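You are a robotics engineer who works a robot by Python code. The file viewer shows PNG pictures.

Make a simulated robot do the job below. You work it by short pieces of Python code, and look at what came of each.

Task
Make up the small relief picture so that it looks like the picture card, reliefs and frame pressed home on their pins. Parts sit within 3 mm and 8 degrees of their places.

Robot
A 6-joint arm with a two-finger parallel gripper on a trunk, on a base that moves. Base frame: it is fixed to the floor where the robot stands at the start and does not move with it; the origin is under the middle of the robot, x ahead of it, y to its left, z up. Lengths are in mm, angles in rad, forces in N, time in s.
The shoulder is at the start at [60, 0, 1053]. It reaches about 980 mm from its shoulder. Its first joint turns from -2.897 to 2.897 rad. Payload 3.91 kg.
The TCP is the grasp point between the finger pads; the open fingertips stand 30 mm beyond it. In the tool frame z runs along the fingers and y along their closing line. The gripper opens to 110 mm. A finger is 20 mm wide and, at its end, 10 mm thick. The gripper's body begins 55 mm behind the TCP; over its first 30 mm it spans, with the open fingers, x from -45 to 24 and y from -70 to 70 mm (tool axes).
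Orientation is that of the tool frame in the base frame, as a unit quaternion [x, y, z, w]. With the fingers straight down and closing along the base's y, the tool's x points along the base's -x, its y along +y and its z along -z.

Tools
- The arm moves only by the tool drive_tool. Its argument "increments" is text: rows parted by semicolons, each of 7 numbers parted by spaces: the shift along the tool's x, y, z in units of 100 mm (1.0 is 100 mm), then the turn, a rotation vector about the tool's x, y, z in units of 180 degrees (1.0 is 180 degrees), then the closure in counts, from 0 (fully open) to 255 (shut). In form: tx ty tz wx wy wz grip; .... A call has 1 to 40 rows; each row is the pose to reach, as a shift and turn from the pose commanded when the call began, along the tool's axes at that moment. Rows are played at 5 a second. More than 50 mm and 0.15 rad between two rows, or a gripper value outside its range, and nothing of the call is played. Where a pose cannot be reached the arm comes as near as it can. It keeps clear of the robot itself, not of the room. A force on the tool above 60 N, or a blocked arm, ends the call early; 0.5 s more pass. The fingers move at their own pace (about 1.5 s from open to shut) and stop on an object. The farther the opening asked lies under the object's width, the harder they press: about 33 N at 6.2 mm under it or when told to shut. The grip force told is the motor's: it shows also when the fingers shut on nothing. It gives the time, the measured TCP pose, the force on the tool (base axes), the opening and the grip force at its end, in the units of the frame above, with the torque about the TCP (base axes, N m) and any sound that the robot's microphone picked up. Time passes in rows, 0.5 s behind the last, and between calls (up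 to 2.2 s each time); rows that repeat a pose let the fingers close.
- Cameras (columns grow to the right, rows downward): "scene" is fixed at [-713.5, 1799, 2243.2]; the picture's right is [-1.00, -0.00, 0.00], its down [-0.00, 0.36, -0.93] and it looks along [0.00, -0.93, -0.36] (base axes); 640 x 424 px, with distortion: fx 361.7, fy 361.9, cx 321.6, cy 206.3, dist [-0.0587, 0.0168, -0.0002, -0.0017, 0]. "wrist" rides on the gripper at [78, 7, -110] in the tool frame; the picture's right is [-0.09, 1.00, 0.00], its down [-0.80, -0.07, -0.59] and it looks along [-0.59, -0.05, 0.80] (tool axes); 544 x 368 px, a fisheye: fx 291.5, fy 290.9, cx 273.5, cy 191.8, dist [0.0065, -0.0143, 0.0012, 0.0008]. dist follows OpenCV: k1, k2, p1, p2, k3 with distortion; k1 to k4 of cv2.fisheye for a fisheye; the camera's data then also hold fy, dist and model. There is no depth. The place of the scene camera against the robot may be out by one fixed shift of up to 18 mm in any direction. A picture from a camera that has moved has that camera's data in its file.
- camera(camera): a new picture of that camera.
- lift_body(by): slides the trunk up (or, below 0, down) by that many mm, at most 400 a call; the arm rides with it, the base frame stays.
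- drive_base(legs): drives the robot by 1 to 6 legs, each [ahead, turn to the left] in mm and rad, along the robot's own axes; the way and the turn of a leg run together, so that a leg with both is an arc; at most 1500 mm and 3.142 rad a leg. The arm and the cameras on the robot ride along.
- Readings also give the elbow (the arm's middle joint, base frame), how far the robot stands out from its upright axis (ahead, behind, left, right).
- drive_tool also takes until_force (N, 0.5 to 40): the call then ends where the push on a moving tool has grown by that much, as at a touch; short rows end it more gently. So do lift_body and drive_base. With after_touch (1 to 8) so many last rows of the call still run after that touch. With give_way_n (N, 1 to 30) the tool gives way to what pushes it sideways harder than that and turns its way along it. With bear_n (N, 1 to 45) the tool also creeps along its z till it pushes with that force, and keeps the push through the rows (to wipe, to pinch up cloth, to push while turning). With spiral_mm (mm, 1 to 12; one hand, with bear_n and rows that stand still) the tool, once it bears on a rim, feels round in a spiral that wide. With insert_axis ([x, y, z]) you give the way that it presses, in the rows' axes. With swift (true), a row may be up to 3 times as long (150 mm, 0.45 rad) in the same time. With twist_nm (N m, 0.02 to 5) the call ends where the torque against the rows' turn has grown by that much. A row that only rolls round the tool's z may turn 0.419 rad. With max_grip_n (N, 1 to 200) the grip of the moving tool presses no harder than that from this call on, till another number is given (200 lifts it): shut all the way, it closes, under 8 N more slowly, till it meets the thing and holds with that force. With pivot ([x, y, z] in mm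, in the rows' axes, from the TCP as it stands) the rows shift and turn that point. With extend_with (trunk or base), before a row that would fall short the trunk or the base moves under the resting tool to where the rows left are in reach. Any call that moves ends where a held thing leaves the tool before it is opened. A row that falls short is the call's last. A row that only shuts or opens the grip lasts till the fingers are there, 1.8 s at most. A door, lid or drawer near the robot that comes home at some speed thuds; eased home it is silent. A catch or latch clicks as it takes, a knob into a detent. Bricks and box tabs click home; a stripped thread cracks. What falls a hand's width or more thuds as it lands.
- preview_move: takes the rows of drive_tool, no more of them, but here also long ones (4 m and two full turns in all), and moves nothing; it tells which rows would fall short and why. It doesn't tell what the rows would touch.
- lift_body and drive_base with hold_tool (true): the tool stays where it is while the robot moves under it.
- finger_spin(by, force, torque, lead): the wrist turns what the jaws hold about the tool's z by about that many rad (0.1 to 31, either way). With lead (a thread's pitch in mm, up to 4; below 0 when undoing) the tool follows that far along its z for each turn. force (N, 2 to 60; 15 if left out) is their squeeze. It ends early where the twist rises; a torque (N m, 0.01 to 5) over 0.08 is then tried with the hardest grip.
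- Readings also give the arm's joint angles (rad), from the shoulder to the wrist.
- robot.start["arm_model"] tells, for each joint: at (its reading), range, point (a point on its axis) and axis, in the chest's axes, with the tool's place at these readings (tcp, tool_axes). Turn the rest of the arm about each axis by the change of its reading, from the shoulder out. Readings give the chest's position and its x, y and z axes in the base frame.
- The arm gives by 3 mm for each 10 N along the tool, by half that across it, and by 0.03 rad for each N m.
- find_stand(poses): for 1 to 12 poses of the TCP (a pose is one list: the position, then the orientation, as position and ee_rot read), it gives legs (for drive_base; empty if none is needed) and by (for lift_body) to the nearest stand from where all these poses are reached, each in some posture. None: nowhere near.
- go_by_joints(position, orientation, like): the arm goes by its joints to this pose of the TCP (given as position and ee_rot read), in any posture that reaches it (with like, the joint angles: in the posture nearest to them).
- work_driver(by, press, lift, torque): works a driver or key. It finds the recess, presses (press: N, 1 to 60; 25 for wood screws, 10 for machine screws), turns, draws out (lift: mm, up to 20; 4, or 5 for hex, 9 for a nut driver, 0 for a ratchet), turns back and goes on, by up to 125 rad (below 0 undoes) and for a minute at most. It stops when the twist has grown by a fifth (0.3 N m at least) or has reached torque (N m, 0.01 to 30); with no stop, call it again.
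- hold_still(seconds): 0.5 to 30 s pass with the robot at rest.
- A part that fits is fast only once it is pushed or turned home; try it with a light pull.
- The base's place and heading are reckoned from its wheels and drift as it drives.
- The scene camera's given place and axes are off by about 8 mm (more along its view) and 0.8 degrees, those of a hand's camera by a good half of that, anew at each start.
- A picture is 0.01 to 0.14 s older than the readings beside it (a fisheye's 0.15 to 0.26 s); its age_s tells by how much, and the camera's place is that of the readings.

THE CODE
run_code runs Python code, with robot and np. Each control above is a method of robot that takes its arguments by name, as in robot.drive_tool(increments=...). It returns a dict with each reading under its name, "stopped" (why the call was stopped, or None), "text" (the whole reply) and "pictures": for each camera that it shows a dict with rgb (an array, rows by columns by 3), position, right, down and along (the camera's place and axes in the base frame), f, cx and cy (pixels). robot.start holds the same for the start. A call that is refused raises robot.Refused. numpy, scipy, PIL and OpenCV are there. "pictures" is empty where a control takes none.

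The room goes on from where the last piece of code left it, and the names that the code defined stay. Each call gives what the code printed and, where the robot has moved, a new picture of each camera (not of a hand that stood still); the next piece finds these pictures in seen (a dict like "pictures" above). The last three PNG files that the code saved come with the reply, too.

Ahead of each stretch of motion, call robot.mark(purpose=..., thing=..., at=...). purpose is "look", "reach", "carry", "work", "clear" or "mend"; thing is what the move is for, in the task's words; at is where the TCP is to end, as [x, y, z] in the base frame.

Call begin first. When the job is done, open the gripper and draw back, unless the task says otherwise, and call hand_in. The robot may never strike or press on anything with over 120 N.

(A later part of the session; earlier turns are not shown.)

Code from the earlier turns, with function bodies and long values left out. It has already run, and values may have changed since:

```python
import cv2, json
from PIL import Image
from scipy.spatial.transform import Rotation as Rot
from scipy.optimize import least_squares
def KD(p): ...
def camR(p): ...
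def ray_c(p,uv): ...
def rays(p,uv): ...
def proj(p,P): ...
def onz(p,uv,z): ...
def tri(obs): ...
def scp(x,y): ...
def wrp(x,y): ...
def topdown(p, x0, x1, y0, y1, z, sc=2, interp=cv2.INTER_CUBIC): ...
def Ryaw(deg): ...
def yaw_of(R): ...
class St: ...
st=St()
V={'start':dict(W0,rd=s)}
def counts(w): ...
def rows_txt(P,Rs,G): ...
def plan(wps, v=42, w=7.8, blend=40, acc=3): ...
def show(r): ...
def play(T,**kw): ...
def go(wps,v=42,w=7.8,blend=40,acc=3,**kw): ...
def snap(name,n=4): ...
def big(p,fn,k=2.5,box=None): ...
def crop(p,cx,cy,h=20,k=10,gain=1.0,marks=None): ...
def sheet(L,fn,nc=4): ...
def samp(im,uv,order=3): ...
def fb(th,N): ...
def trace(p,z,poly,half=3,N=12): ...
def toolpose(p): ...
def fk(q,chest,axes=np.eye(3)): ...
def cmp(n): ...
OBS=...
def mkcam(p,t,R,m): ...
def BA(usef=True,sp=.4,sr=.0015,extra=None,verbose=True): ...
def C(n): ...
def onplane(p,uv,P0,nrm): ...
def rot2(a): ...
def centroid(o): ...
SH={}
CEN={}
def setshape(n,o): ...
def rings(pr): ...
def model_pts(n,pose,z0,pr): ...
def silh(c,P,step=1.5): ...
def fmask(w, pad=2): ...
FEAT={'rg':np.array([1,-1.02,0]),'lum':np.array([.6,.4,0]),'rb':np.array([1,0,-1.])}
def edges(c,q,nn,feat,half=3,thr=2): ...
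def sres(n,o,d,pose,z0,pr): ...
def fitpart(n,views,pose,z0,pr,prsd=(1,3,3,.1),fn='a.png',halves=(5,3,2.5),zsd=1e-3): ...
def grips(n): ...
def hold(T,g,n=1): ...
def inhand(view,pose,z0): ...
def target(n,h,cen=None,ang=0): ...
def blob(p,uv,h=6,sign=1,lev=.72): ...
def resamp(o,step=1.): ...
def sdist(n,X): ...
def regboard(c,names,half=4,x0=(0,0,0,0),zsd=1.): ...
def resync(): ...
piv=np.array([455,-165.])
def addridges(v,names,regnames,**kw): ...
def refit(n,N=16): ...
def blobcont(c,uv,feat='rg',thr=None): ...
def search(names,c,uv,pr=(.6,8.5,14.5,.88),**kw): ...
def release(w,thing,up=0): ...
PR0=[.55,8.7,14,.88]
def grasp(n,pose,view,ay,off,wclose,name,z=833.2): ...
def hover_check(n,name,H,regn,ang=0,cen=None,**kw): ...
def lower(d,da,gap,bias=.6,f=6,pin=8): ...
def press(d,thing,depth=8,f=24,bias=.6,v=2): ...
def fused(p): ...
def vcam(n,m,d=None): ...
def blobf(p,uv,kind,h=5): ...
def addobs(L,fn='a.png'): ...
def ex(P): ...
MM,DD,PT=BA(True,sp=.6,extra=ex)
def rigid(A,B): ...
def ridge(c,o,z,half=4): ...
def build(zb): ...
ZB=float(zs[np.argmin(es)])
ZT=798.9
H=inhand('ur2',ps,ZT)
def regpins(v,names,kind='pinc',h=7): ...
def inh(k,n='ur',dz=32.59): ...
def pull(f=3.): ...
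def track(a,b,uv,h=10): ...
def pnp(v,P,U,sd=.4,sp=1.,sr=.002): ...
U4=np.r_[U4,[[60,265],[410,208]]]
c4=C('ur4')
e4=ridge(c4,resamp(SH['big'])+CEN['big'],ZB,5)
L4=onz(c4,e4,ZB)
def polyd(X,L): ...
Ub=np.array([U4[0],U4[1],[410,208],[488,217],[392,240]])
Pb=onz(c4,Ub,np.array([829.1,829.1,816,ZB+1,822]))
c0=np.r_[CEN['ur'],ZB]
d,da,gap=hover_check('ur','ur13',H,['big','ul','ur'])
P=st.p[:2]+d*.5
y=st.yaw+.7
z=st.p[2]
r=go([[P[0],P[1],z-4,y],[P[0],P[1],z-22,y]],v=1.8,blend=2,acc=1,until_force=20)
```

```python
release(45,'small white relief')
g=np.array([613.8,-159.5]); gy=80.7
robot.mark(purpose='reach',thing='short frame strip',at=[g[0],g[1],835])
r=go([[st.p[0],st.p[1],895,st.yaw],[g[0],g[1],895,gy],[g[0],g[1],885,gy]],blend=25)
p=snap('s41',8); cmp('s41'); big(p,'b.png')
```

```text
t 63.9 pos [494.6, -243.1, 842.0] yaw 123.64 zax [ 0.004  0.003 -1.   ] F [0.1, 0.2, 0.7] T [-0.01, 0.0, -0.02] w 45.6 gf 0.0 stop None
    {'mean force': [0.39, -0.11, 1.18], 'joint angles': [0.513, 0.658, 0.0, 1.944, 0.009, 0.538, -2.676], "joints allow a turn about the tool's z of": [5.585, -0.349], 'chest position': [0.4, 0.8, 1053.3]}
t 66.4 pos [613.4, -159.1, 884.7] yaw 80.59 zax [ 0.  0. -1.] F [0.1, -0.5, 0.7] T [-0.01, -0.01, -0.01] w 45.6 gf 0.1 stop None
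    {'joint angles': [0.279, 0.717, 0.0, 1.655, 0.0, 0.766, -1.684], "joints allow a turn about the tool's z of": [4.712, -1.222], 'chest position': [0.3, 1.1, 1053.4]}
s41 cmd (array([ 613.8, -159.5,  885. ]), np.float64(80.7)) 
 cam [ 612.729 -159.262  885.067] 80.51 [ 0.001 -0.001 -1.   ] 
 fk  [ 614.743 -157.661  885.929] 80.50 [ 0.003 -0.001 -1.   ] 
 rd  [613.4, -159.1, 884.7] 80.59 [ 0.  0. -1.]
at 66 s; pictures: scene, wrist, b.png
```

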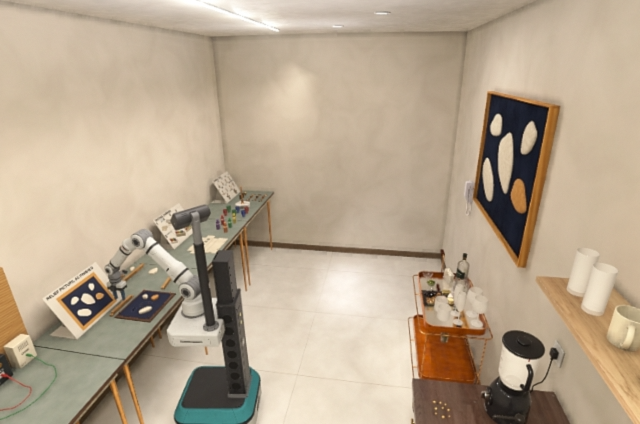

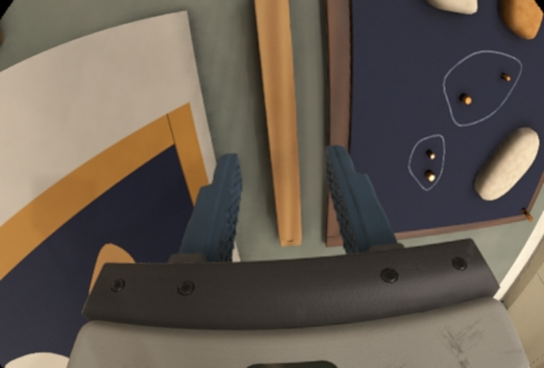

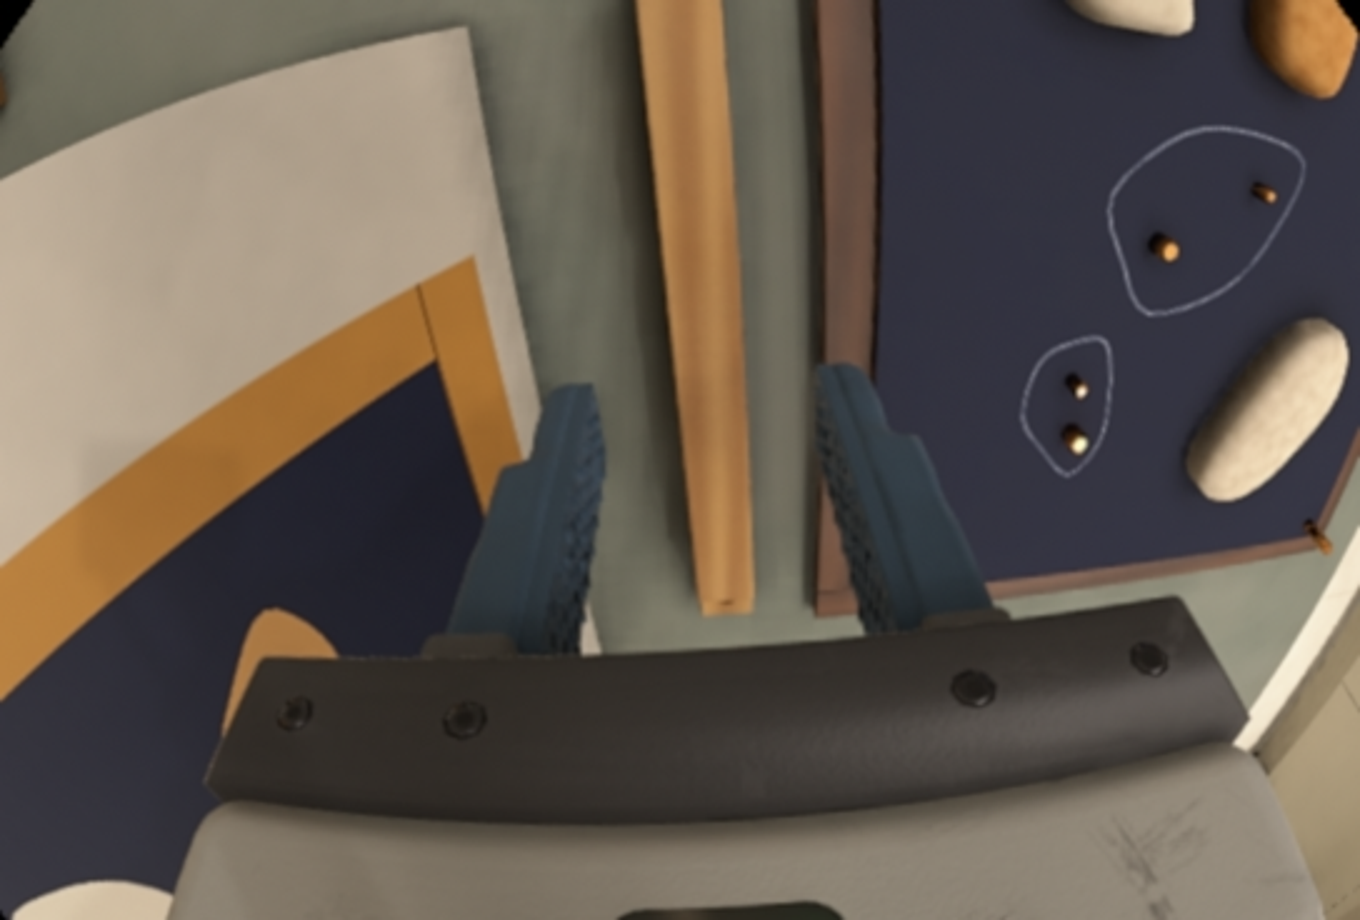

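```python
def edge_line(c,A,B,feat,half=4,thr=2,step=2.,sign=1):
    # edge points along the 3D line A-B; the feature falls toward the left of A->B (seen from above)
    A=np.array(A,float);B=np.array(B,float);L=np.linalg.norm(B-A);d=(B-A)/L;P=A+np.arange(0,L,step)[:,None]*d
    q=proj(c,P);dq=proj(c,P+d)-q;dq/=np.linalg.norm(dq,axis=1)[:,None];nn=np.c_[dq[:,1],-dq[:,0]]
    out=proj(c,P+[-d[1],d[0],0])-q; nn*=np.sign((nn*out).sum(1))[:,None]*sign
    return edges(c,q,nn,feat,half,thr)
def fitstrip(c,cen,yaw,ztop,hl,feat='rg',w=18.,plot='a.png'):
    cen=np.array(cen[:2],float)
    for half in (7,3):
        E=[];Xs=[]
        for sg in(1,-1):
            a=np.r_[cen+rot2(yaw)@[-sg*hl,sg*w/2],ztop];b=np.r_[cen+rot2(yaw)@[sg*hl,sg*w/2],ztop]
            e=edge_line(c,a,b,feat,half);E.append(e);X=(onz(c,e,ztop)[:,:2]-cen)@rot2(yaw);Xs.append(np.c_[X,np.full(len(X),sg)])
        X=np.vstack(Xs); sol=least_squares(lambda x:x[0]+x[1]*X[:,0]+X[:,2]*(x[2]+x[3]*X[:,0])/2-X[:,1],[0,0,w,0],loss='soft_l1',f_scale=.15);x=sol.x
        cen=cen+rot2(yaw)@[0,x[0]];yaw+=np.degrees(x[1]);w=x[2]
    print('strip',cen,'yaw %.2f w %.2f taper/100 %.2f med %.2f'%(yaw,w,x[3]*100,np.median(np.abs(sol.fun))),[len(e) for e in E],X[:,0].min().round(),X[:,0].max().round())
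    if plot: Image.fromarray(crop(c,280,135,135,4,1.2,marks=np.vstack(E))).save(plot)
    return cen,yaw,w
cen,sy,w=fitstrip(C('s41'),g,gy,821,90)
print('far lap corners',(onz(C('s41'),[wrp(703,615),wrp(753,612)],809.4)[:,:2]-cen)@rot2(sy),'near hole',(PT['s4R'][:2]-cen)@rot2(sy))
t,R=C('s41')['tool']; g=cen+(st.p[:2]-t[:2])*.6
r=play(hold(plan([[g[0],g[1],836,sy]],v=20,acc=2),counts(5)))
p=snap('s42',8); cmp('s42'); big(p,'b.png')
cen2,sy2,w=fitstrip(C('s42'),cen,sy,821,90)
```

```text
strip [ 612.646 -159.311] yaw 80.30 w 18.41 taper/100 -0.05 med 0.06 [86, 88] -84.0 90.0
far lap corners [[111.726  -8.596]
 [111.876   9.401]] near hole [-101.693   -1.886]
t 68.6 pos [611.5, -160.1, 833.9] yaw 80.18 zax [ 0.  0. -1.] F [-0.7, -0.1, -0.4] T [-0.01, 0.0, 0.03] w 17.2 gf 33.3 stop None
    {'joint angles': [0.281, 0.801, 0.0, 1.662, 0.0, 0.679, -1.681], "joints allow a turn about the tool's z of": [4.712, -1.222], 'chest position': [0.4, 0.8, 1053.4]}
s42 cmd (array([ 612.791, -159.646,  836.   ]), np.float64(80.30082425731365)) 
 cam [ 612.692 -159.78   835.82 ] 80.21 [ 0.001  0.    -1.   ] 
 fk  [ 612.998 -158.585  835.523] 80.22 [-0.  0. -1.] 
 rd  [611.5, -160.1, 833.9] 80.18 [ 0.  0. -1.]
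strip [ 612.514 -159.288] yaw 80.51 w 18.44 taper/100 0.01 med 0.05 [41, 46] -84.0 54.0
at 69 s; pictures: scene, wrist, b.png, a.png
```

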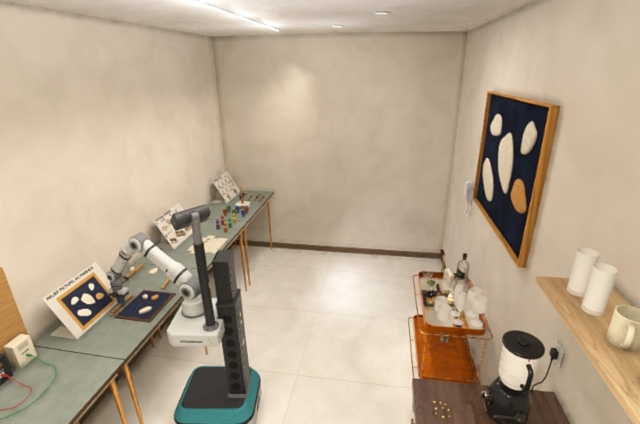

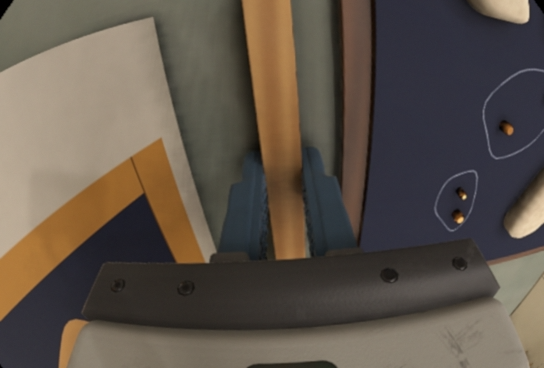

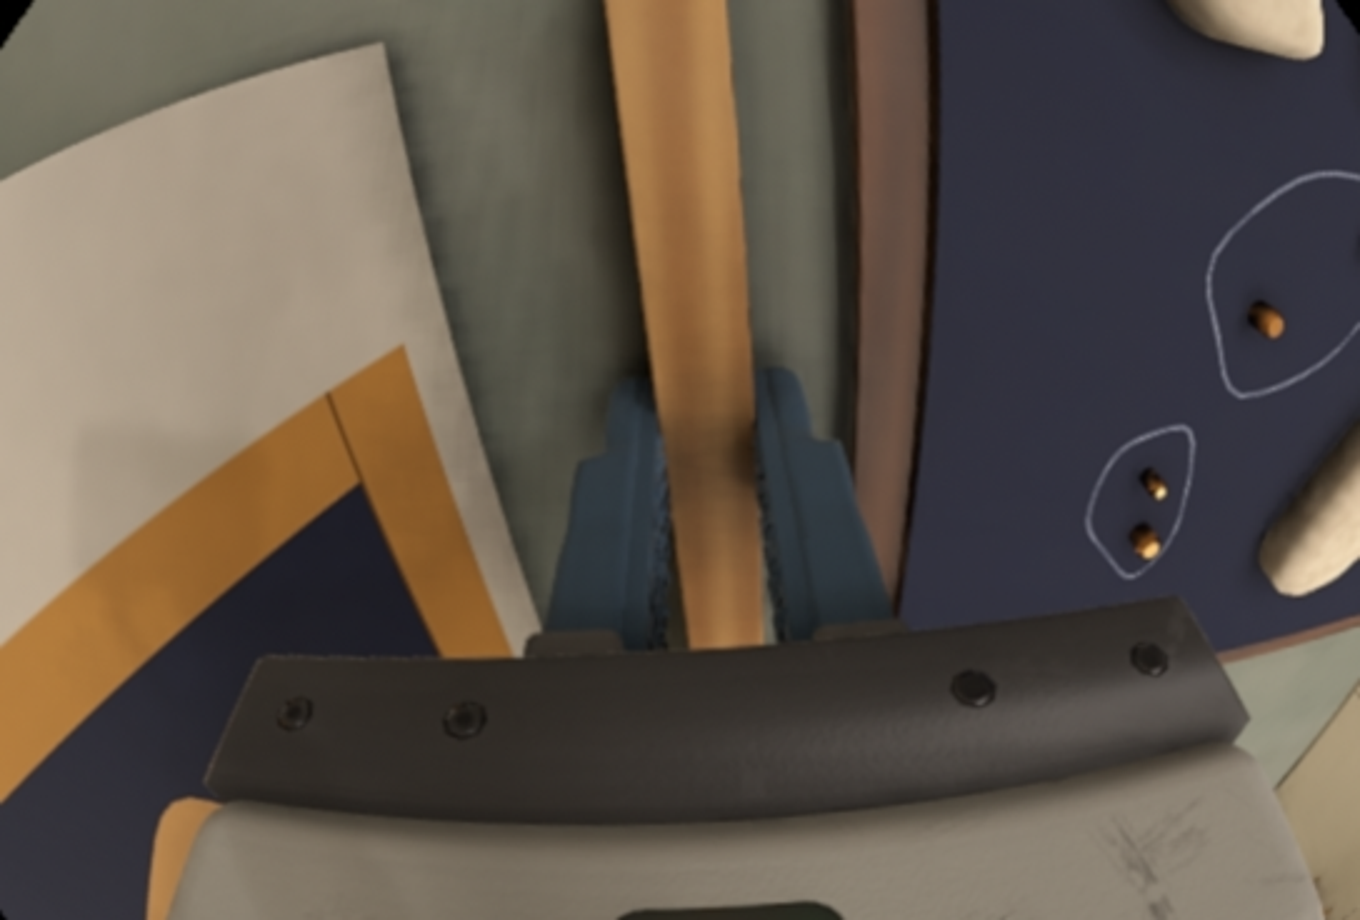

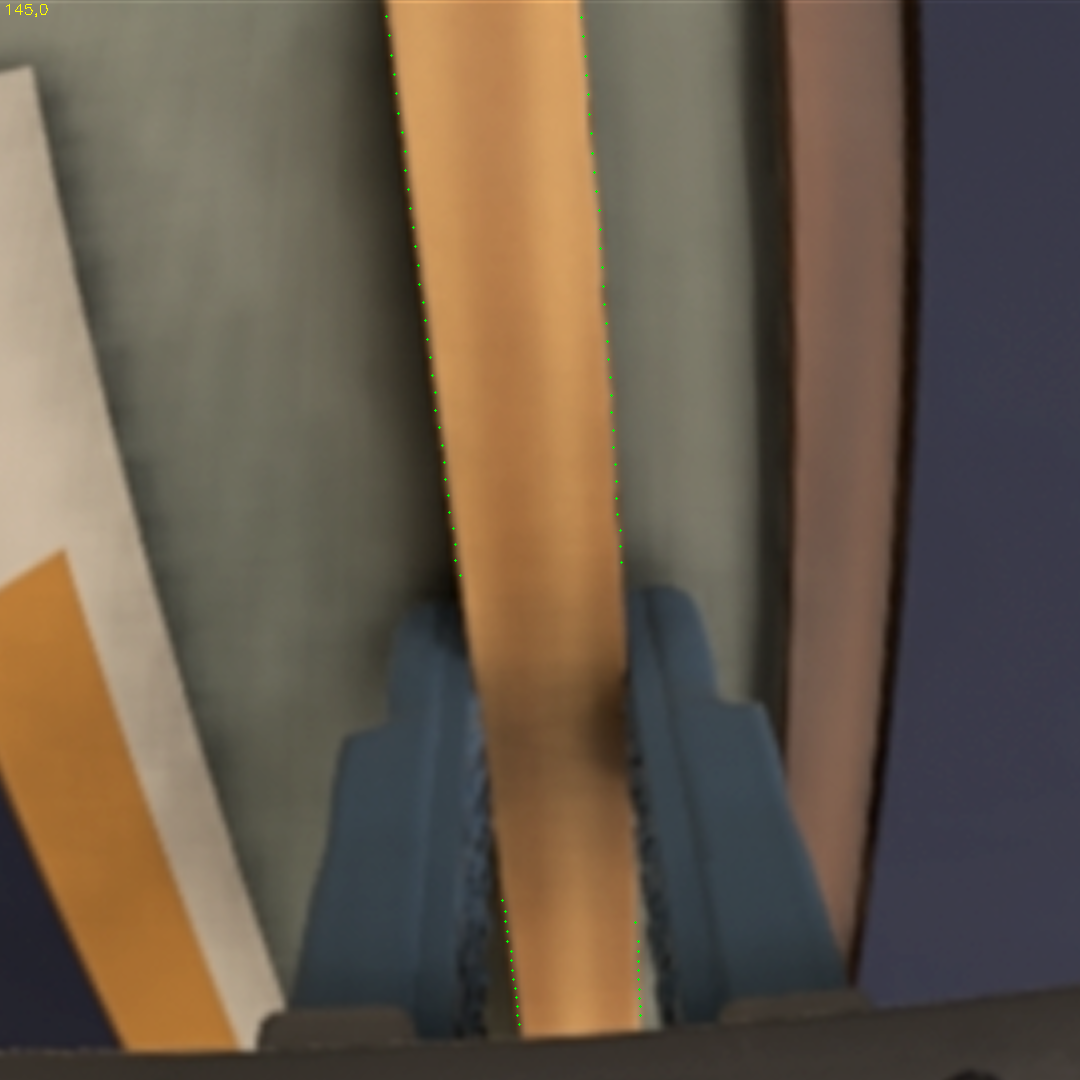

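```python
def corner(p,uv,feat='lum',h=3):
    f=(p['rgb'].astype(np.float32)@FEAT[feat].astype(np.float32)); k=4
    F=cv2.warpAffine(f,np.array([[k,0,0],[0,k,0]],float),(544*k,368*k),flags=cv2.INTER_CUBIC)
    return cv2.cornerSubPix(F,(np.array([[uv]])*k).astype(np.float32),(6*k,6*k),(6,6),(3,50,.01))[0,0]/k
def addcorn(L,fn='c.png'):
    cr=[]
    for v,n,q,f in L:
        uv=corner(V[v],wrp(*q),f); OBS.setdefault(n,{})[v]=(*uv,.4); cr.append(crop(V[v],*uv,12,8,marks=uv))
    sheet(cr,fn,7)
addcorn([('s41','cBR',(467,27),'lum'),('s42','cBR',(383,43),'lum'),('ur3','cBR',(155,101),'lum'),('ov3','cBR',(63,559),'lum'),('or3','cBR',(155,588),'lum'),
('s41','cF',(473,257),'rb'),('s42','cF',(404,345),'rb'),('ur3','cF',(69,293),'rb'),('ov3','cF',(149,662),'rb'),('or3','cF',(227,704),'rb'),
('s41','cG',(437,361),'lum'),('s42','cG',(361,485),'lum'),('ov3','cG',(164,727),'lum')])
addobs([('s41','2bgB',(1170,252),'pin'),('s42','2bgB',(1273,327),'pin'),('s41','2ulB',(1079,444),'pin'),('s42','2ulB',(1150,549),'pin'),('s41','2ulS',(1081,391),'pin'),('s42','2ulS',(1160,492),'pin'),('s41','2FL',(1327,547),'pinc'),('s41','2bgS',(1270,197),'pin')])
PTold=dict(PT); MMold=MM
MM,DDn,PT=BA(True,sp=.6,extra=ex); DD=DDn
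ks=['orB','orS','urB','urS','bgB','bgS','ulS']; th,tf=rigid([PTold[k] for k in ks],[PT[k] for k in ks]); dzz=np.mean([PT[k][2]-PTold[k][2] for k in ks]); print(th,dzz)
for n in list(SH): setshape(n,tf(SH[n]+CEN[n]))
ZB+=dzz; ZT+=dzz; ZS=PT['hA'][2]
LS=np.linalg.norm(PT['BR']-PT['FR']); LL=np.linalg.norm(PT['FL']-PT['FR']); print(LS,LL)
for v in('s41','s42'):
    cen,sy,w=fitstrip(C(v),g,gy,ZS,90,plot=None); t,R=C(v)['tool']
    print('near hole',(PT['s4R'][:2]-cen)@rot2(sy),'tool',(t[:2]-cen)@rot2(sy),t[2],yaw_of(R))
    if v=='s41': print('far lap corners',(onz(C('s41'),[wrp(703,615),wrp(753,612)],PT['s4R'][2])[:,:2]-cen)@rot2(sy))
    regboard(C(v),['big','ul'])
```

```text
cost 129.50368239481506 dof 124 
m [ 2.649 -4.961  4.887] [-2.752  4.98   1.303 -0.306] sd [0.465 0.269 0.925] [1.243 1.368 1.302 1.388] f [ 9.522 29.743  0.73 ]
  b1 [-0.514 -0.213 -0.64 ] [-0.836  0.05  -0.375]
  or1 [ 0.221 -0.267  0.236] [-0.338  0.159  0.496]
  or3 [ 0.61  -0.295 -0.913] [ 0.177 -0.818  0.977]
  ov1 [0.027 0.484 0.101] [0.284 0.867 0.875]
  ov3 [-0.186  0.473  1.022] [-0.573 -0.196  0.035]
  s41 [ 0.316 -0.224  0.052] [-0.093 -0.205  1.418]
  s42 [ 0.111  0.311 -0.004] [-0.057 -0.006 -0.934]
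  start [-0.133 -0.086 -0.242] [ 0.591  0.959 -0.831]
  ur1 [-0.489  0.095  1.03 ] [ 0.498  1.18  -1.02 ]
  ur3 [ 0.036 -0.279 -0.642] [ 0.826  0.658 -0.389]
  hA [ 417.304 -350.685  821.071] [0.419 0.389 0.936]
  hB [ 416.245 -609.924  821.049] [0.663 0.608 0.95 ]
  FR [ 332.071 -278.137  829.148] [0.443 0.389 0.939]
  FL [374.231 -22.243 829.149] [0.457 0.551 0.957]
  orB [ 426.138 -221.205  818.106] [0.389 0.395 0.963]
  orS [ 415.96  -241.825  818.089] [0.392 0.419 0.963]
  urB [ 485.52  -235.229  818.122] [0.367 0.37  0.946]
  rFR [ 304.557 -298.352  806.008] [0.653 0.592 1.035]
  rFL [354.779   4.56  806.003] [0.628 0.862 1.052]
  cA1 [ 426.448 -341.093  821.005] [0.648 0.616 1.143]
  cA2 [ 408.806 -341.41   820.21 ] [0.625 0.612 1.136]
  cB1 [ 426.768 -621.139  818.855] [2.937 2.996 4.018]
  cB2 [ 406.582 -617.85   822.291] [2.367 2.701 3.642]
  urS [ 497.441 -246.654  818.118] [0.372 0.378 0.945]
  bgB [ 479.748 -161.247  818.074] [0.417 0.384 0.957]
  bgS [ 440.072 -175.145  818.049] [0.367 0.365 0.952]
  ulB [ 508.211 -101.025  818.083] [0.518 0.505 0.962]
  ulS [ 508.841 -120.392  818.083] [0.516 0.419 0.964]
  BR [ 532.464 -311.091  829.188] [0.356 0.396 0.941]
  s4R [ 596.825 -259.933  809.711] [0.483 0.443 1.052]
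  s2L [ 750.583 -420.087  821.084] [1.01  0.684 0.958]
  s3R [ 793.855 -524.527  809.716] [1.361 0.978 1.069]
  rBR [ 551.403 -338.862  805.99 ] [0.595 0.61  1.04 ]
  cBR [ 650.043 -253.666  803.132] [0.493 0.461 1.066]
  cF [ 665.19  -196.632  814.625] [0.54  0.497 1.097]
  cG [ 677.458 -178.994  832.67 ] [0.642 0.555 1.145]
  2bgB [ 478.318 -159.828  818.379] [2.354 1.584 2.917]
  2ulB [ 508.144 -100.526  819.724] [1.662 2.505 2.704]
  2ulS [ 508.43  -119.868  819.39 ] [1.673 2.19  2.73 ]
0.011224481746847648 0.0356749758965894
203.0843656266076 259.34316490681937
strip [ 612.979 -159.677] yaw 80.39 w 18.40 taper/100 -0.05 med 0.06 [86, 87] -82.0 90.0
near hole [-101.546   -0.802] tool [ 0.655 -0.796] 885.0837980465099 80.6111705416316
far lap corners [[111.67   -8.578]
 [111.812   9.39 ]]
board shift [-1.21   1.422 -0.187  0.604] med 0.07 {'big': 213, 'ul': 126}
strip [ 612.531 -159.604] yaw 80.47 w 18.42 taper/100 0.02 med 0.05 [40, 45] -82.0 54.0
near hole [-101.545   -1.119] tool [0.143 0.116] 834.8769486843175 80.15226626206424
board shift [-0.908  0.998 -0.046  1.218] med 0.06 {'big': 136, 'ul': 122}
at 69 s; pictures: c.png, a.png
```

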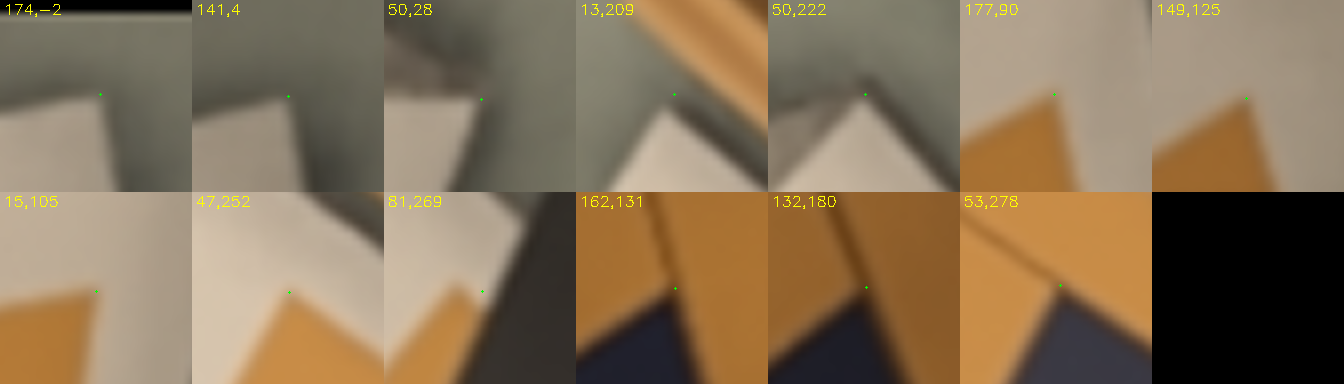

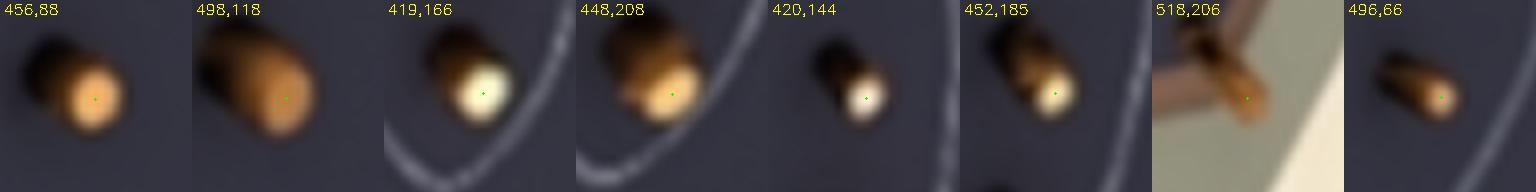

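```python
del OBS['cBR']['ov3'], OBS['cF']['or3']
PTold=dict(PT); MM,DD,PT=BA(True,sp=.6,extra=ex,verbose=False)
th,tf=rigid([PTold[k] for k in ks],[PT[k] for k in ks])
for n in list(SH): setshape(n,tf(SH[n]+CEN[n]))
PT['BL']=PT['FL']+PT['BR']-PT['FR']; print(PT['BL'],onz(C('b1'),(390,232),PT['BL'][2]))
LS=np.linalg.norm(PT['BR']-PT['FR']); LL=np.linalg.norm(PT['FL']-PT['FR']); print(LS,LL)
cen,sy,w=fitstrip(C('s42'),g,gy,ZS,90,plot=None); t,R=C('s42')['tool']
print('near hole',(PT['s4R'][:2]-cen)@rot2(sy),'tool',(t[:2]-cen)@rot2(sy))
cen=cen+rot2(sy)@[((PT['s4R'][:2]-cen)@rot2(sy))[0]+LS/2+.3,0]
H=inhand('s42',np.r_[cen,sy],ZT); print(H)
xb,tfb=regboard(C('s41'),['big','ul'])
def side(a,b,tf):
    A,B=tf(PT[a]),tf(PT[b]); return (A+B)/2,np.degrees(np.arctan2(*(B-A)[::-1]))
cc,aa=side('FL','BL',tfb); tg=target(None,H,cc,aa); print(tg)
robot.mark(purpose='carry',thing='short frame strip',at=list(tg[:3]))
r=go([[st.p[0],st.p[1],900,st.yaw],[tg[0],tg[1],900,tg[3]+3],[tg[0],tg[1],874,tg[3]]],blend=22)
p=snap('s43',8); cmp('s43'); big(p,'b.png')
```

```text
cost 79.42618845609306 dof 120 
m [ 2.699 -5.044  4.726] [-3.025  5.291  0.767 -0.316] sd [0.468 0.27  0.927] [1.247 1.383 1.305 1.403] f [ 9.531 29.755  0.776]
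[574.564 -55.031 829.295] [[574.402 -55.472 829.295]]
203.1948602007764 259.3798474126153
strip [ 612.652 -159.624] yaw 80.50 w 18.42 taper/100 0.03 med 0.05 [41, 46] -84.0 54.0
near hole [-101.295   -1.1  ] tool [-0.13   0.126]
{'off': array([ 0.733, -0.122]), 'dy': np.float64(-0.3506286814296402), 'dz': np.float64(35.87973339068424)}
board shift [-1.003  0.94  -0.217  0.786] med 0.07 {'big': 213, 'ul': 126}
[473.078 -37.497 846.415  -9.87 ]
t 72.1 pos [472.4, -37.8, 872.8] yaw -9.64 zax [ 0.  0. -1.] F [0.2, 0.7, -0.4] T [0.01, -0.01, -0.02] w 17.2 gf 32.7 stop None
    {'joint angles': [0.091, 0.468, 0.0, 2.21, -0.003, 0.463, 0.082], "joints allow a turn about the tool's z of": [2.793, -2.967], 'chest position': [0.6, 0.8, 1053.4]}
s43 cmd (array([473.078, -37.497, 874.   ]), np.float64(-9.86992922647048)) 
 cam [471.745 -36.17  874.015] -9.68 [-0.    -0.001 -1.   ] 
 fk  [472.403 -36.963 874.341] -9.76 [ 0.    -0.001 -1.   ] 
 rd  [472.4, -37.8, 872.8] -9.64 [ 0.  0. -1.]
at 72 s; pictures: scene, wrist, b.png
```

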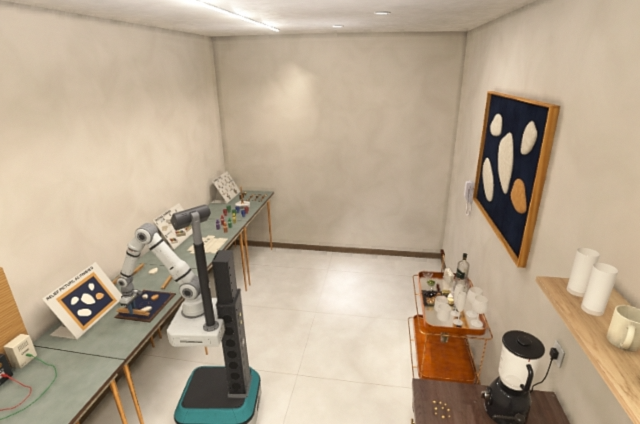

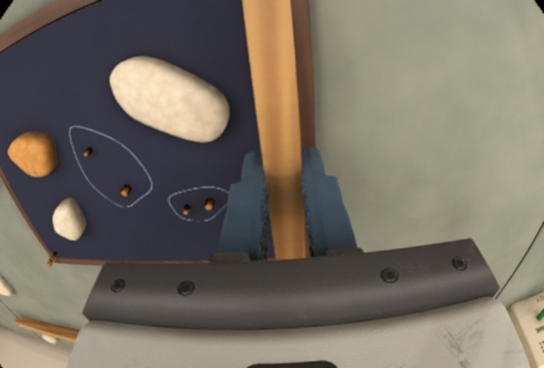

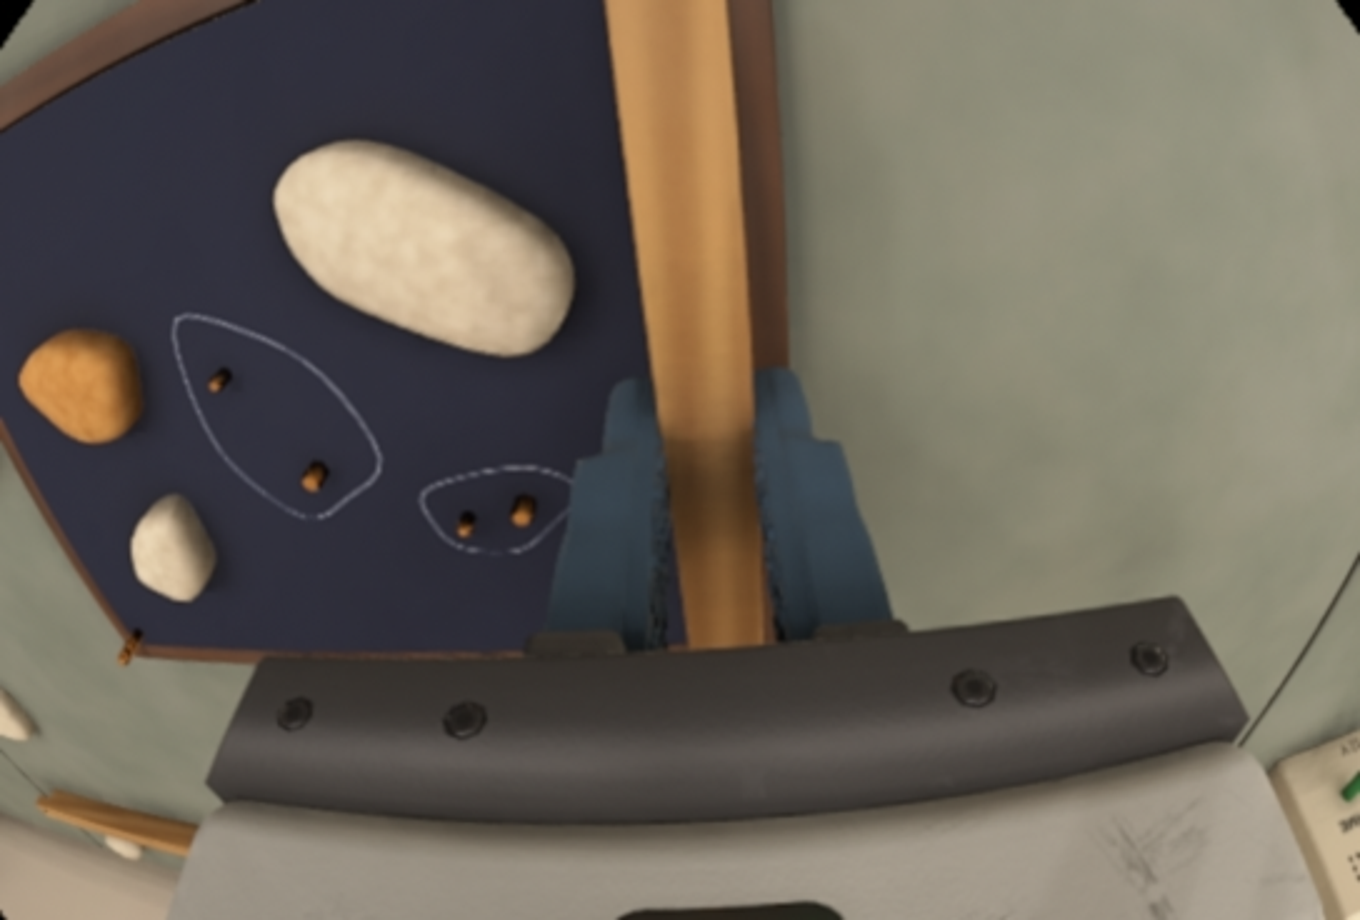

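```python
PLACED={}
def regall(c,outl=(),rel=(),pins=(),x0=(0,0,0,0),zsd=1.,half=4,asd=None):
    x=np.array(x0,float); o=np.array(c['position'])
    def T(x,P): return (np.array(P)[...,:2]-piv)@rot2(x[2]).T+piv+x[:2]
    for hf in (half,3):
        E={n:ridge(c,T(x,resamp(SH[n])+CEN[n]),ZB+x[3],hf) for n in outl}; E={n:e for n,e in E.items() if len(e)>5}
        S={n:edges(c,*silh(c,model_pts(n,np.r_[T(x,PLACED[n][0]),PLACED[n][0][2]+x[2]],ZB+x[3],PLACED[n][1])),'rb',hf) for n in rel}; S={n:rays(c,e) for n,e in S.items() if len(e)>5}
        U={k:blobf(c,proj(c,np.r_[T(x,PT[k]),PT[k][2]+x[3]])[0],kd,hf+2) for k,kd in pins}
        def res(x): return np.concatenate([sdist(n,(onz(c,e,ZB+x[3])[:,:2]-piv-x[:2])@rot2(x[2])+piv-CEN[n]) for n,e in E.items()]
            +[.7*sres(n,o,d,np.r_[T(x,PLACED[n][0]),PLACED[n][0][2]+x[2]],ZB+x[3],PLACED[n][1]) for n,d in S.items()]
            +[np.tile(proj(c,np.r_[T(x,PT[k]),PT[k][2]+x[3]])[0]-u,12)*.5 for k,u in U.items()]+[[(x[3]-x0[3])/zsd*.5]])
        sol=least_squares(res,x,loss='soft_l1',f_scale=.25); x=sol.x
    print('board shift',x,'med %.2f'%np.median(np.abs(sol.fun)),{n:len(e) for n,e in {**E,**S}.items()},{k:(proj(c,np.r_[T(x,PT[k]),PT[k][2]+x[3]])[0]-u).round(1) for k,u in U.items()})
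    return x,(lambda P:T(x,P))
def boardcam(c,x):
    q=dict(c); R=np.eye(3); R[:2,:2]=rot2(-x[2]); q['position']=np.r_[rot2(-x[2])@(np.array(c['position'])[:2]-piv-x[:2])+piv,c['position'][2]-x[3]]
    for k in('right','down','along'): q[k]=R@c[k]
    return q
bc={v:boardcam(C(v),regboard(C(v),['big','ul'])[0]) for v in('s41','s42','s43')}
for n in ('oval','orange','ur'):
    PLACED[n]=fitpart(n,[(bc[v],'rb',w) for v,w in(('s41',.6),('s42',.4),('s43',1)) if (n,v)!=('orange','s42')],np.r_[CEN[n],0],ZB,PR0,prsd=(.5,3,3,.1),fn='c.png' if n=='oval' else None); print('  off',PLACED[n][0]-np.r_[CEN[n],0])
def strip_check(v,H,a,b,L,x,tf,feat='rg'):
    c=C(v); t,R=c['tool']; y=yaw_of(R); zb=t[2]-H['dz']
    cen=t[:2]+rot2(y)@H['off']+R[:2,2]*14
    cen,sy,w=fitstrip(c,cen,y-H['dy'],zb+ZS-ZT,90,feat)
    print('in hand now',rot2(-y)@(cen-t[:2]-R[:2,2]*14),'%.2f'%(y-sy))
    cen=cen+R[:2,2]*20
    cc,aa=side(a,b,tf); d=cc-cen; da=(aa-sy+90)%180-90; gap=zb-ZB-x[3]
    print('to go: xy',d,'(along,across)',rot2(-y)@d,'turn %.2f'%da,'gap %.2f'%gap); return d,da,gap
x,tf=regall(C('s43'),['big','ul']); strip_check('s43',H,'FL','BL',LS,x,tf,'lum')
x,tf=regall(C('s43'),['big','ul'],['oval','orange','ur'],[('BR','pinc')]); d,da,gap=strip_check('s43',H,'FL','BL',LS,x,tf,'lum')
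```

```text
board shift [-1.003  0.94  -0.217  0.786] med 0.07 {'big': 213, 'ul': 126}
board shift [-0.656  0.48  -0.061  1.32 ] med 0.06 {'big': 136, 'ul': 122}
board shift [-0.236  0.042 -0.211 -1.002] med 0.07 {'big': 210, 'ul': 75}
oval pose [424.962 -95.245  -0.317] prof [ 0.666 11.39  15.972  0.681] z 810.54 rms 0.44 n [136, 75, 211]
  off [ 0.198  0.251 -0.317]
orange pose [ 420.81  -231.651   -1.099] prof [ 0.316  9.311 14.65   0.862] z 810.54 rms 0.28 n [47, 98]
  off [ 0.039 -0.064 -1.099]
ur pose [ 491.495 -241.189   -0.576] prof [ 0.775  9.338 14.426  0.877] z 810.54 rms 0.26 n [37, 54, 79]
  off [ 0.056 -0.315 -0.576]
board shift [-0.238  0.046 -0.214 -0.998] med 0.07 {'big': 210, 'ul': 75} {}
strip [472.821 -37.482] yaw -9.36 w 18.44 taper/100 0.29 med 0.03 [40, 47] -84.0 52.0
in hand now [ 0.733 -0.104] -0.33
to go: xy [ 1.715 -1.139] (along,across) [ 1.882 -0.834] turn -0.15 gap 28.10
board shift [-0.215  0.016 -0.209 -1.018] med 0.13 {'big': 210, 'ul': 75, 'oval': 211, 'orange': 98, 'ur': 79} {'BR': array([-0.7,  1.8])}
strip [472.821 -37.482] yaw -9.36 w 18.44 taper/100 0.29 med 0.03 [40, 47] -84.0 52.0
in hand now [ 0.733 -0.104] -0.33
to go: xy [ 1.727 -1.166] (along,across) [ 1.898 -0.859] turn -0.15 gap 28.12
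at 72 s; pictures: c.png, a.png
```

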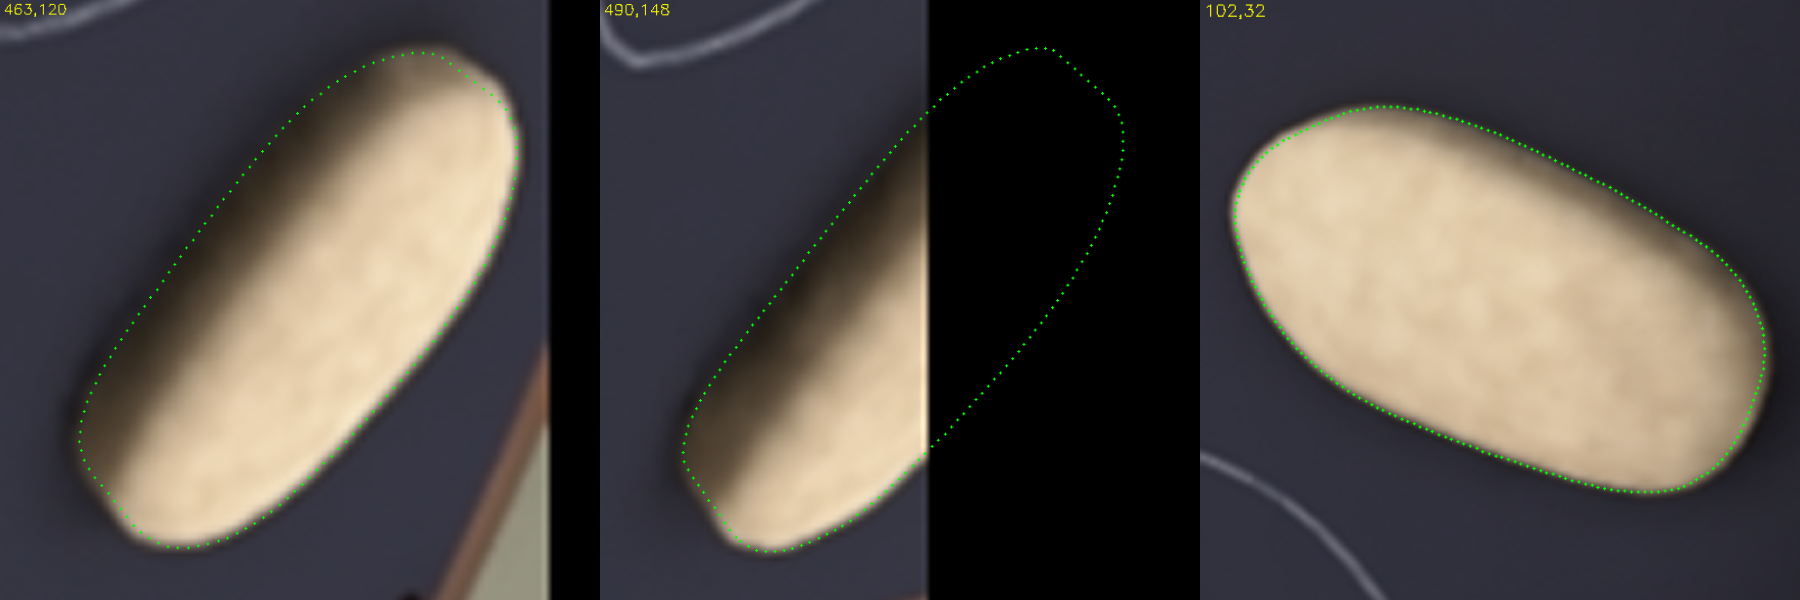

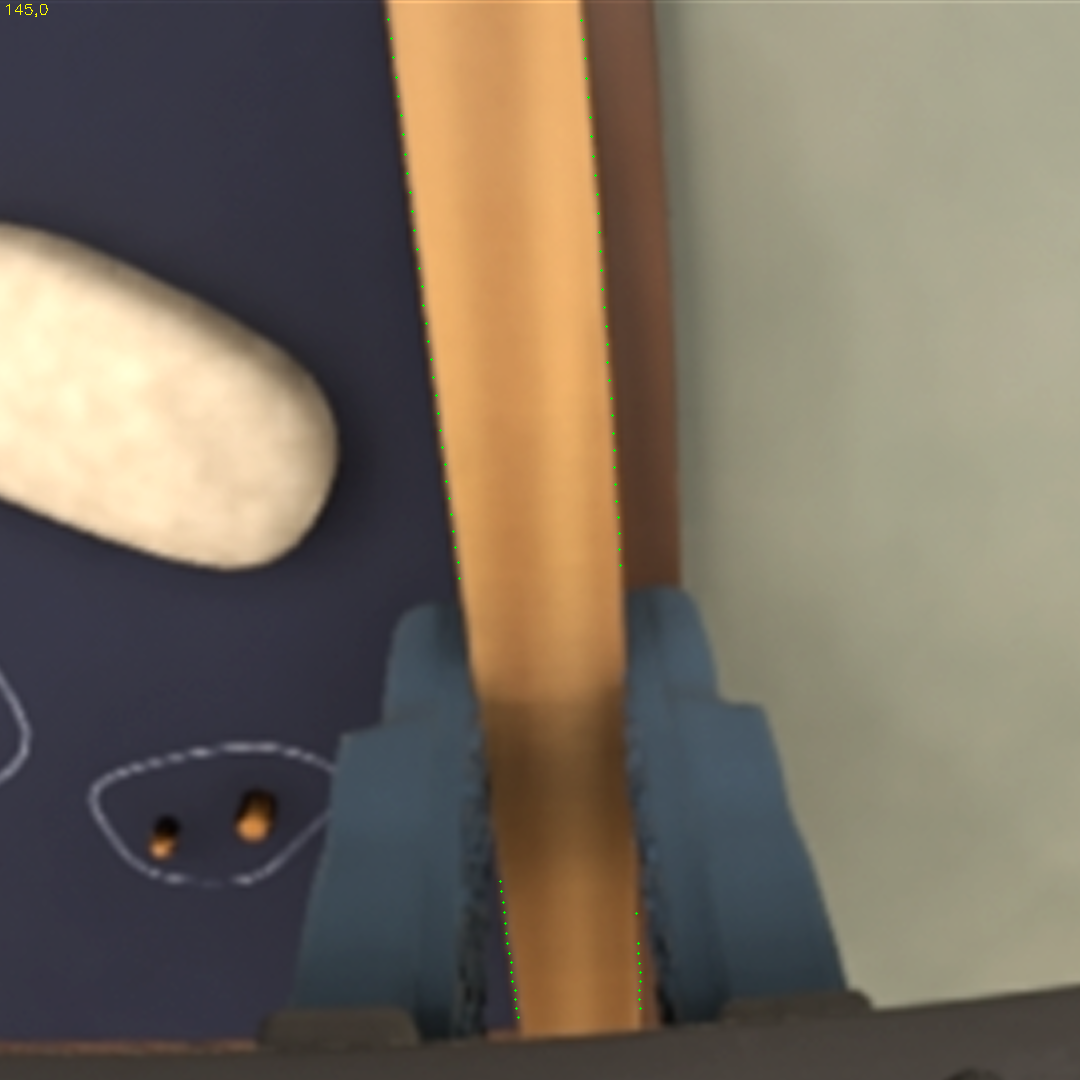

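```python
r=lower(d*.85,da,gap-2,bias=0,f=5,pin=18)
p=snap('s44',6); cmp('s44')
x,tf=regall(C('s44'),['big','ul'],['oval','orange','ur']); d,da,gap=strip_check('s44',H,'FL','BL',LS,x,tf,'lum')
```

```text
t 74.3 pos [473.8, -38.4, 846.6] yaw -9.87 zax [-0.    -0.002 -1.   ] F [-1.4, -1.2, 0.2] T [-0.02, 0.05, 0.07] w 16.9 gf 32.9 stop None
    {'joint angles': [0.093, 0.538, 0.0, 2.203, -0.005, 0.403, 0.086], "joints allow a turn about the tool's z of": [2.793, -2.967], 'chest position': [0.5, 0.8, 1053.4]}
s44 cmd (array([474.545, -38.488, 846.879]), np.float64(-10.018237514053004)) 
 cam [474.894 -38.658 846.101] -9.97 [-0.    -0.002 -1.   ] 
 fk  [474.686 -38.143 846.653] -9.99 [-0.003 -0.002 -1.   ] 
 rd  [473.8, -38.4, 846.6] -9.87 [-0.    -0.002 -1.   ]
board shift [ 0.072 -0.188 -0.305 -0.354] med 0.14 {'big': 213, 'ul': 78, 'oval': 244, 'orange': 68, 'ur': 82} {}
strip [475.082 -38.935] yaw -9.61 w 18.48 taper/100 0.27 med 0.04 [39, 47] -84.0 52.0
in hand now [ 0.733 -0.117] -0.34
to go: xy [-0.014  0.07 ] (along,across) [-0.026  0.066] turn 0.00 gap 0.19
at 74 s; pictures: scene, wrist, a.png
```

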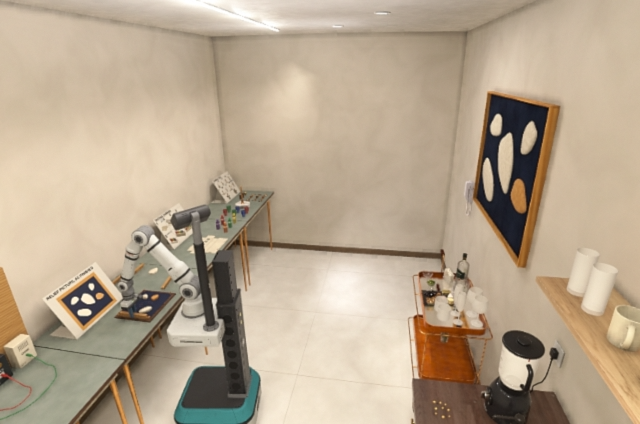

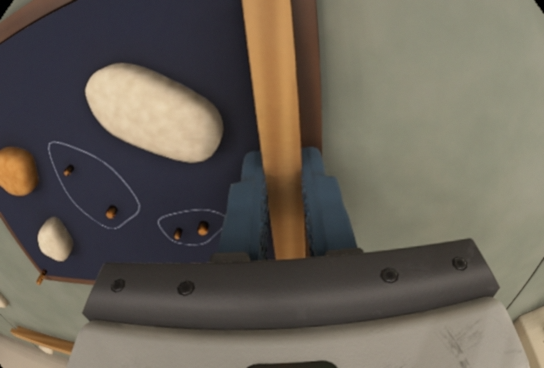

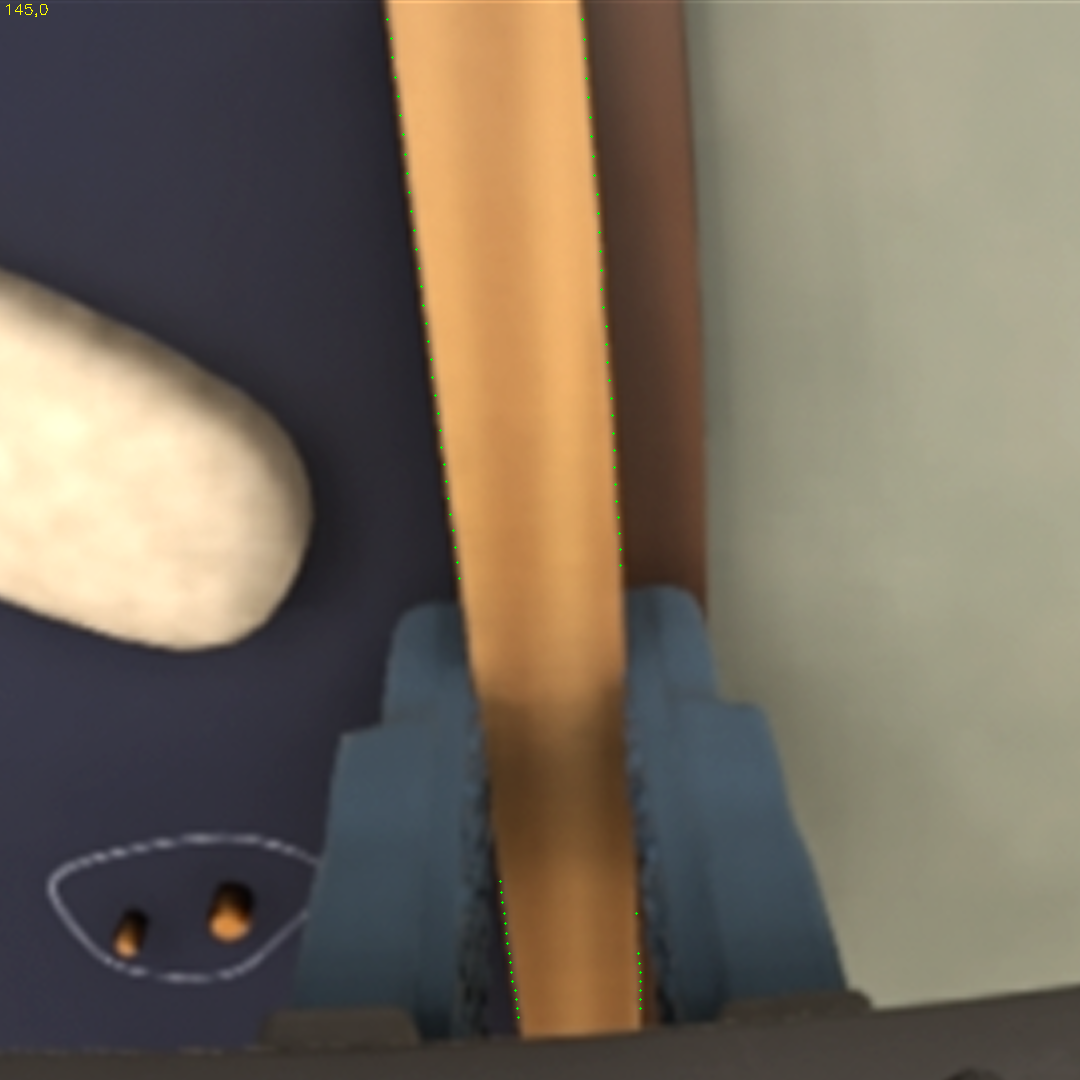

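```python
r=press(np.zeros(2),'short frame strip',depth=2,bias=0,f=26)
p=snap('s45',4); cmp('s45')
x,tf=regall(C('s45'),['big','ul'],['oval','orange','ur']); d,da,gap=strip_check('s45',H,'FL','BL',LS,x,tf,'lum')
print(r['text'][-300:])
```

```text
t 76.3 pos [474.9, -38.5, 845.3] yaw -9.98 zax [ 0.002 -0.002 -1.   ] F [0.5, -0.3, -1.0] T [-0.05, 0.02, 0.06] w 16.9 gf 32.7 stop stopped in row 7: the force on the tool changed by as much as was asked; the commanded pose now lies on the row's line, as far along as the tool got
    {'joint angles': [0.093, 0.538, 0.0, 2.203, -0.003, 0.4, 0.086], "joints allow a turn about the tool's z of": [2.967, -2.967], 'chest position': [0.5, 0.8, 1053.1], 'stopped in row 7': "the force on the tool changed by as much as was asked; the commanded pose now lies on the row's line, as far along as the tool got"}
STOPPED: commanded pose unknown
sank 1.3 heard None
s45 cmd (array([474.545, -38.488, 845.598]), np.float64(-10.018237514053004)) 
 cam [475.353 -38.622 844.947] -10.09 [ 0.002 -0.004 -1.   ] 
 fk  [475.313 -38.017 846.348] -10.09 [ 0.    -0.001 -1.   ] 
 rd  [474.9, -38.5, 845.3] -9.98 [ 0.002 -0.002 -1.   ]
board shift [ 0.318  0.355 -0.183  0.646] med 0.15 {'big': 213, 'ul': 74, 'oval': 247, 'orange': 66, 'ur': 82} {}
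strip [475.845 -38.94 ] yaw -9.74 w 18.49 taper/100 0.30 med 0.04 [39, 46] -84.0 52.0
in hand now [ 0.733 -0.13 ] -0.33
to go: xy [-0.852  0.677] (along,across) [-0.958  0.518] turn 0.25 gap -1.73
ands out: [524.0, 260.0, 263.0, 263.0]
chest position: [0.5, 0.8, 1053.1]
chest axes: [[1.0, 0.0, -0.0002], [0.0, 1.0, 0.0001], [0.0002, -0.0001, 1.0]]
stopped in row 7: the force on the tool changed by as much as was asked; the commanded pose now lies on the row's line, as far along as the tool got
at 76 s; pictures: scene, wrist, a.png
```

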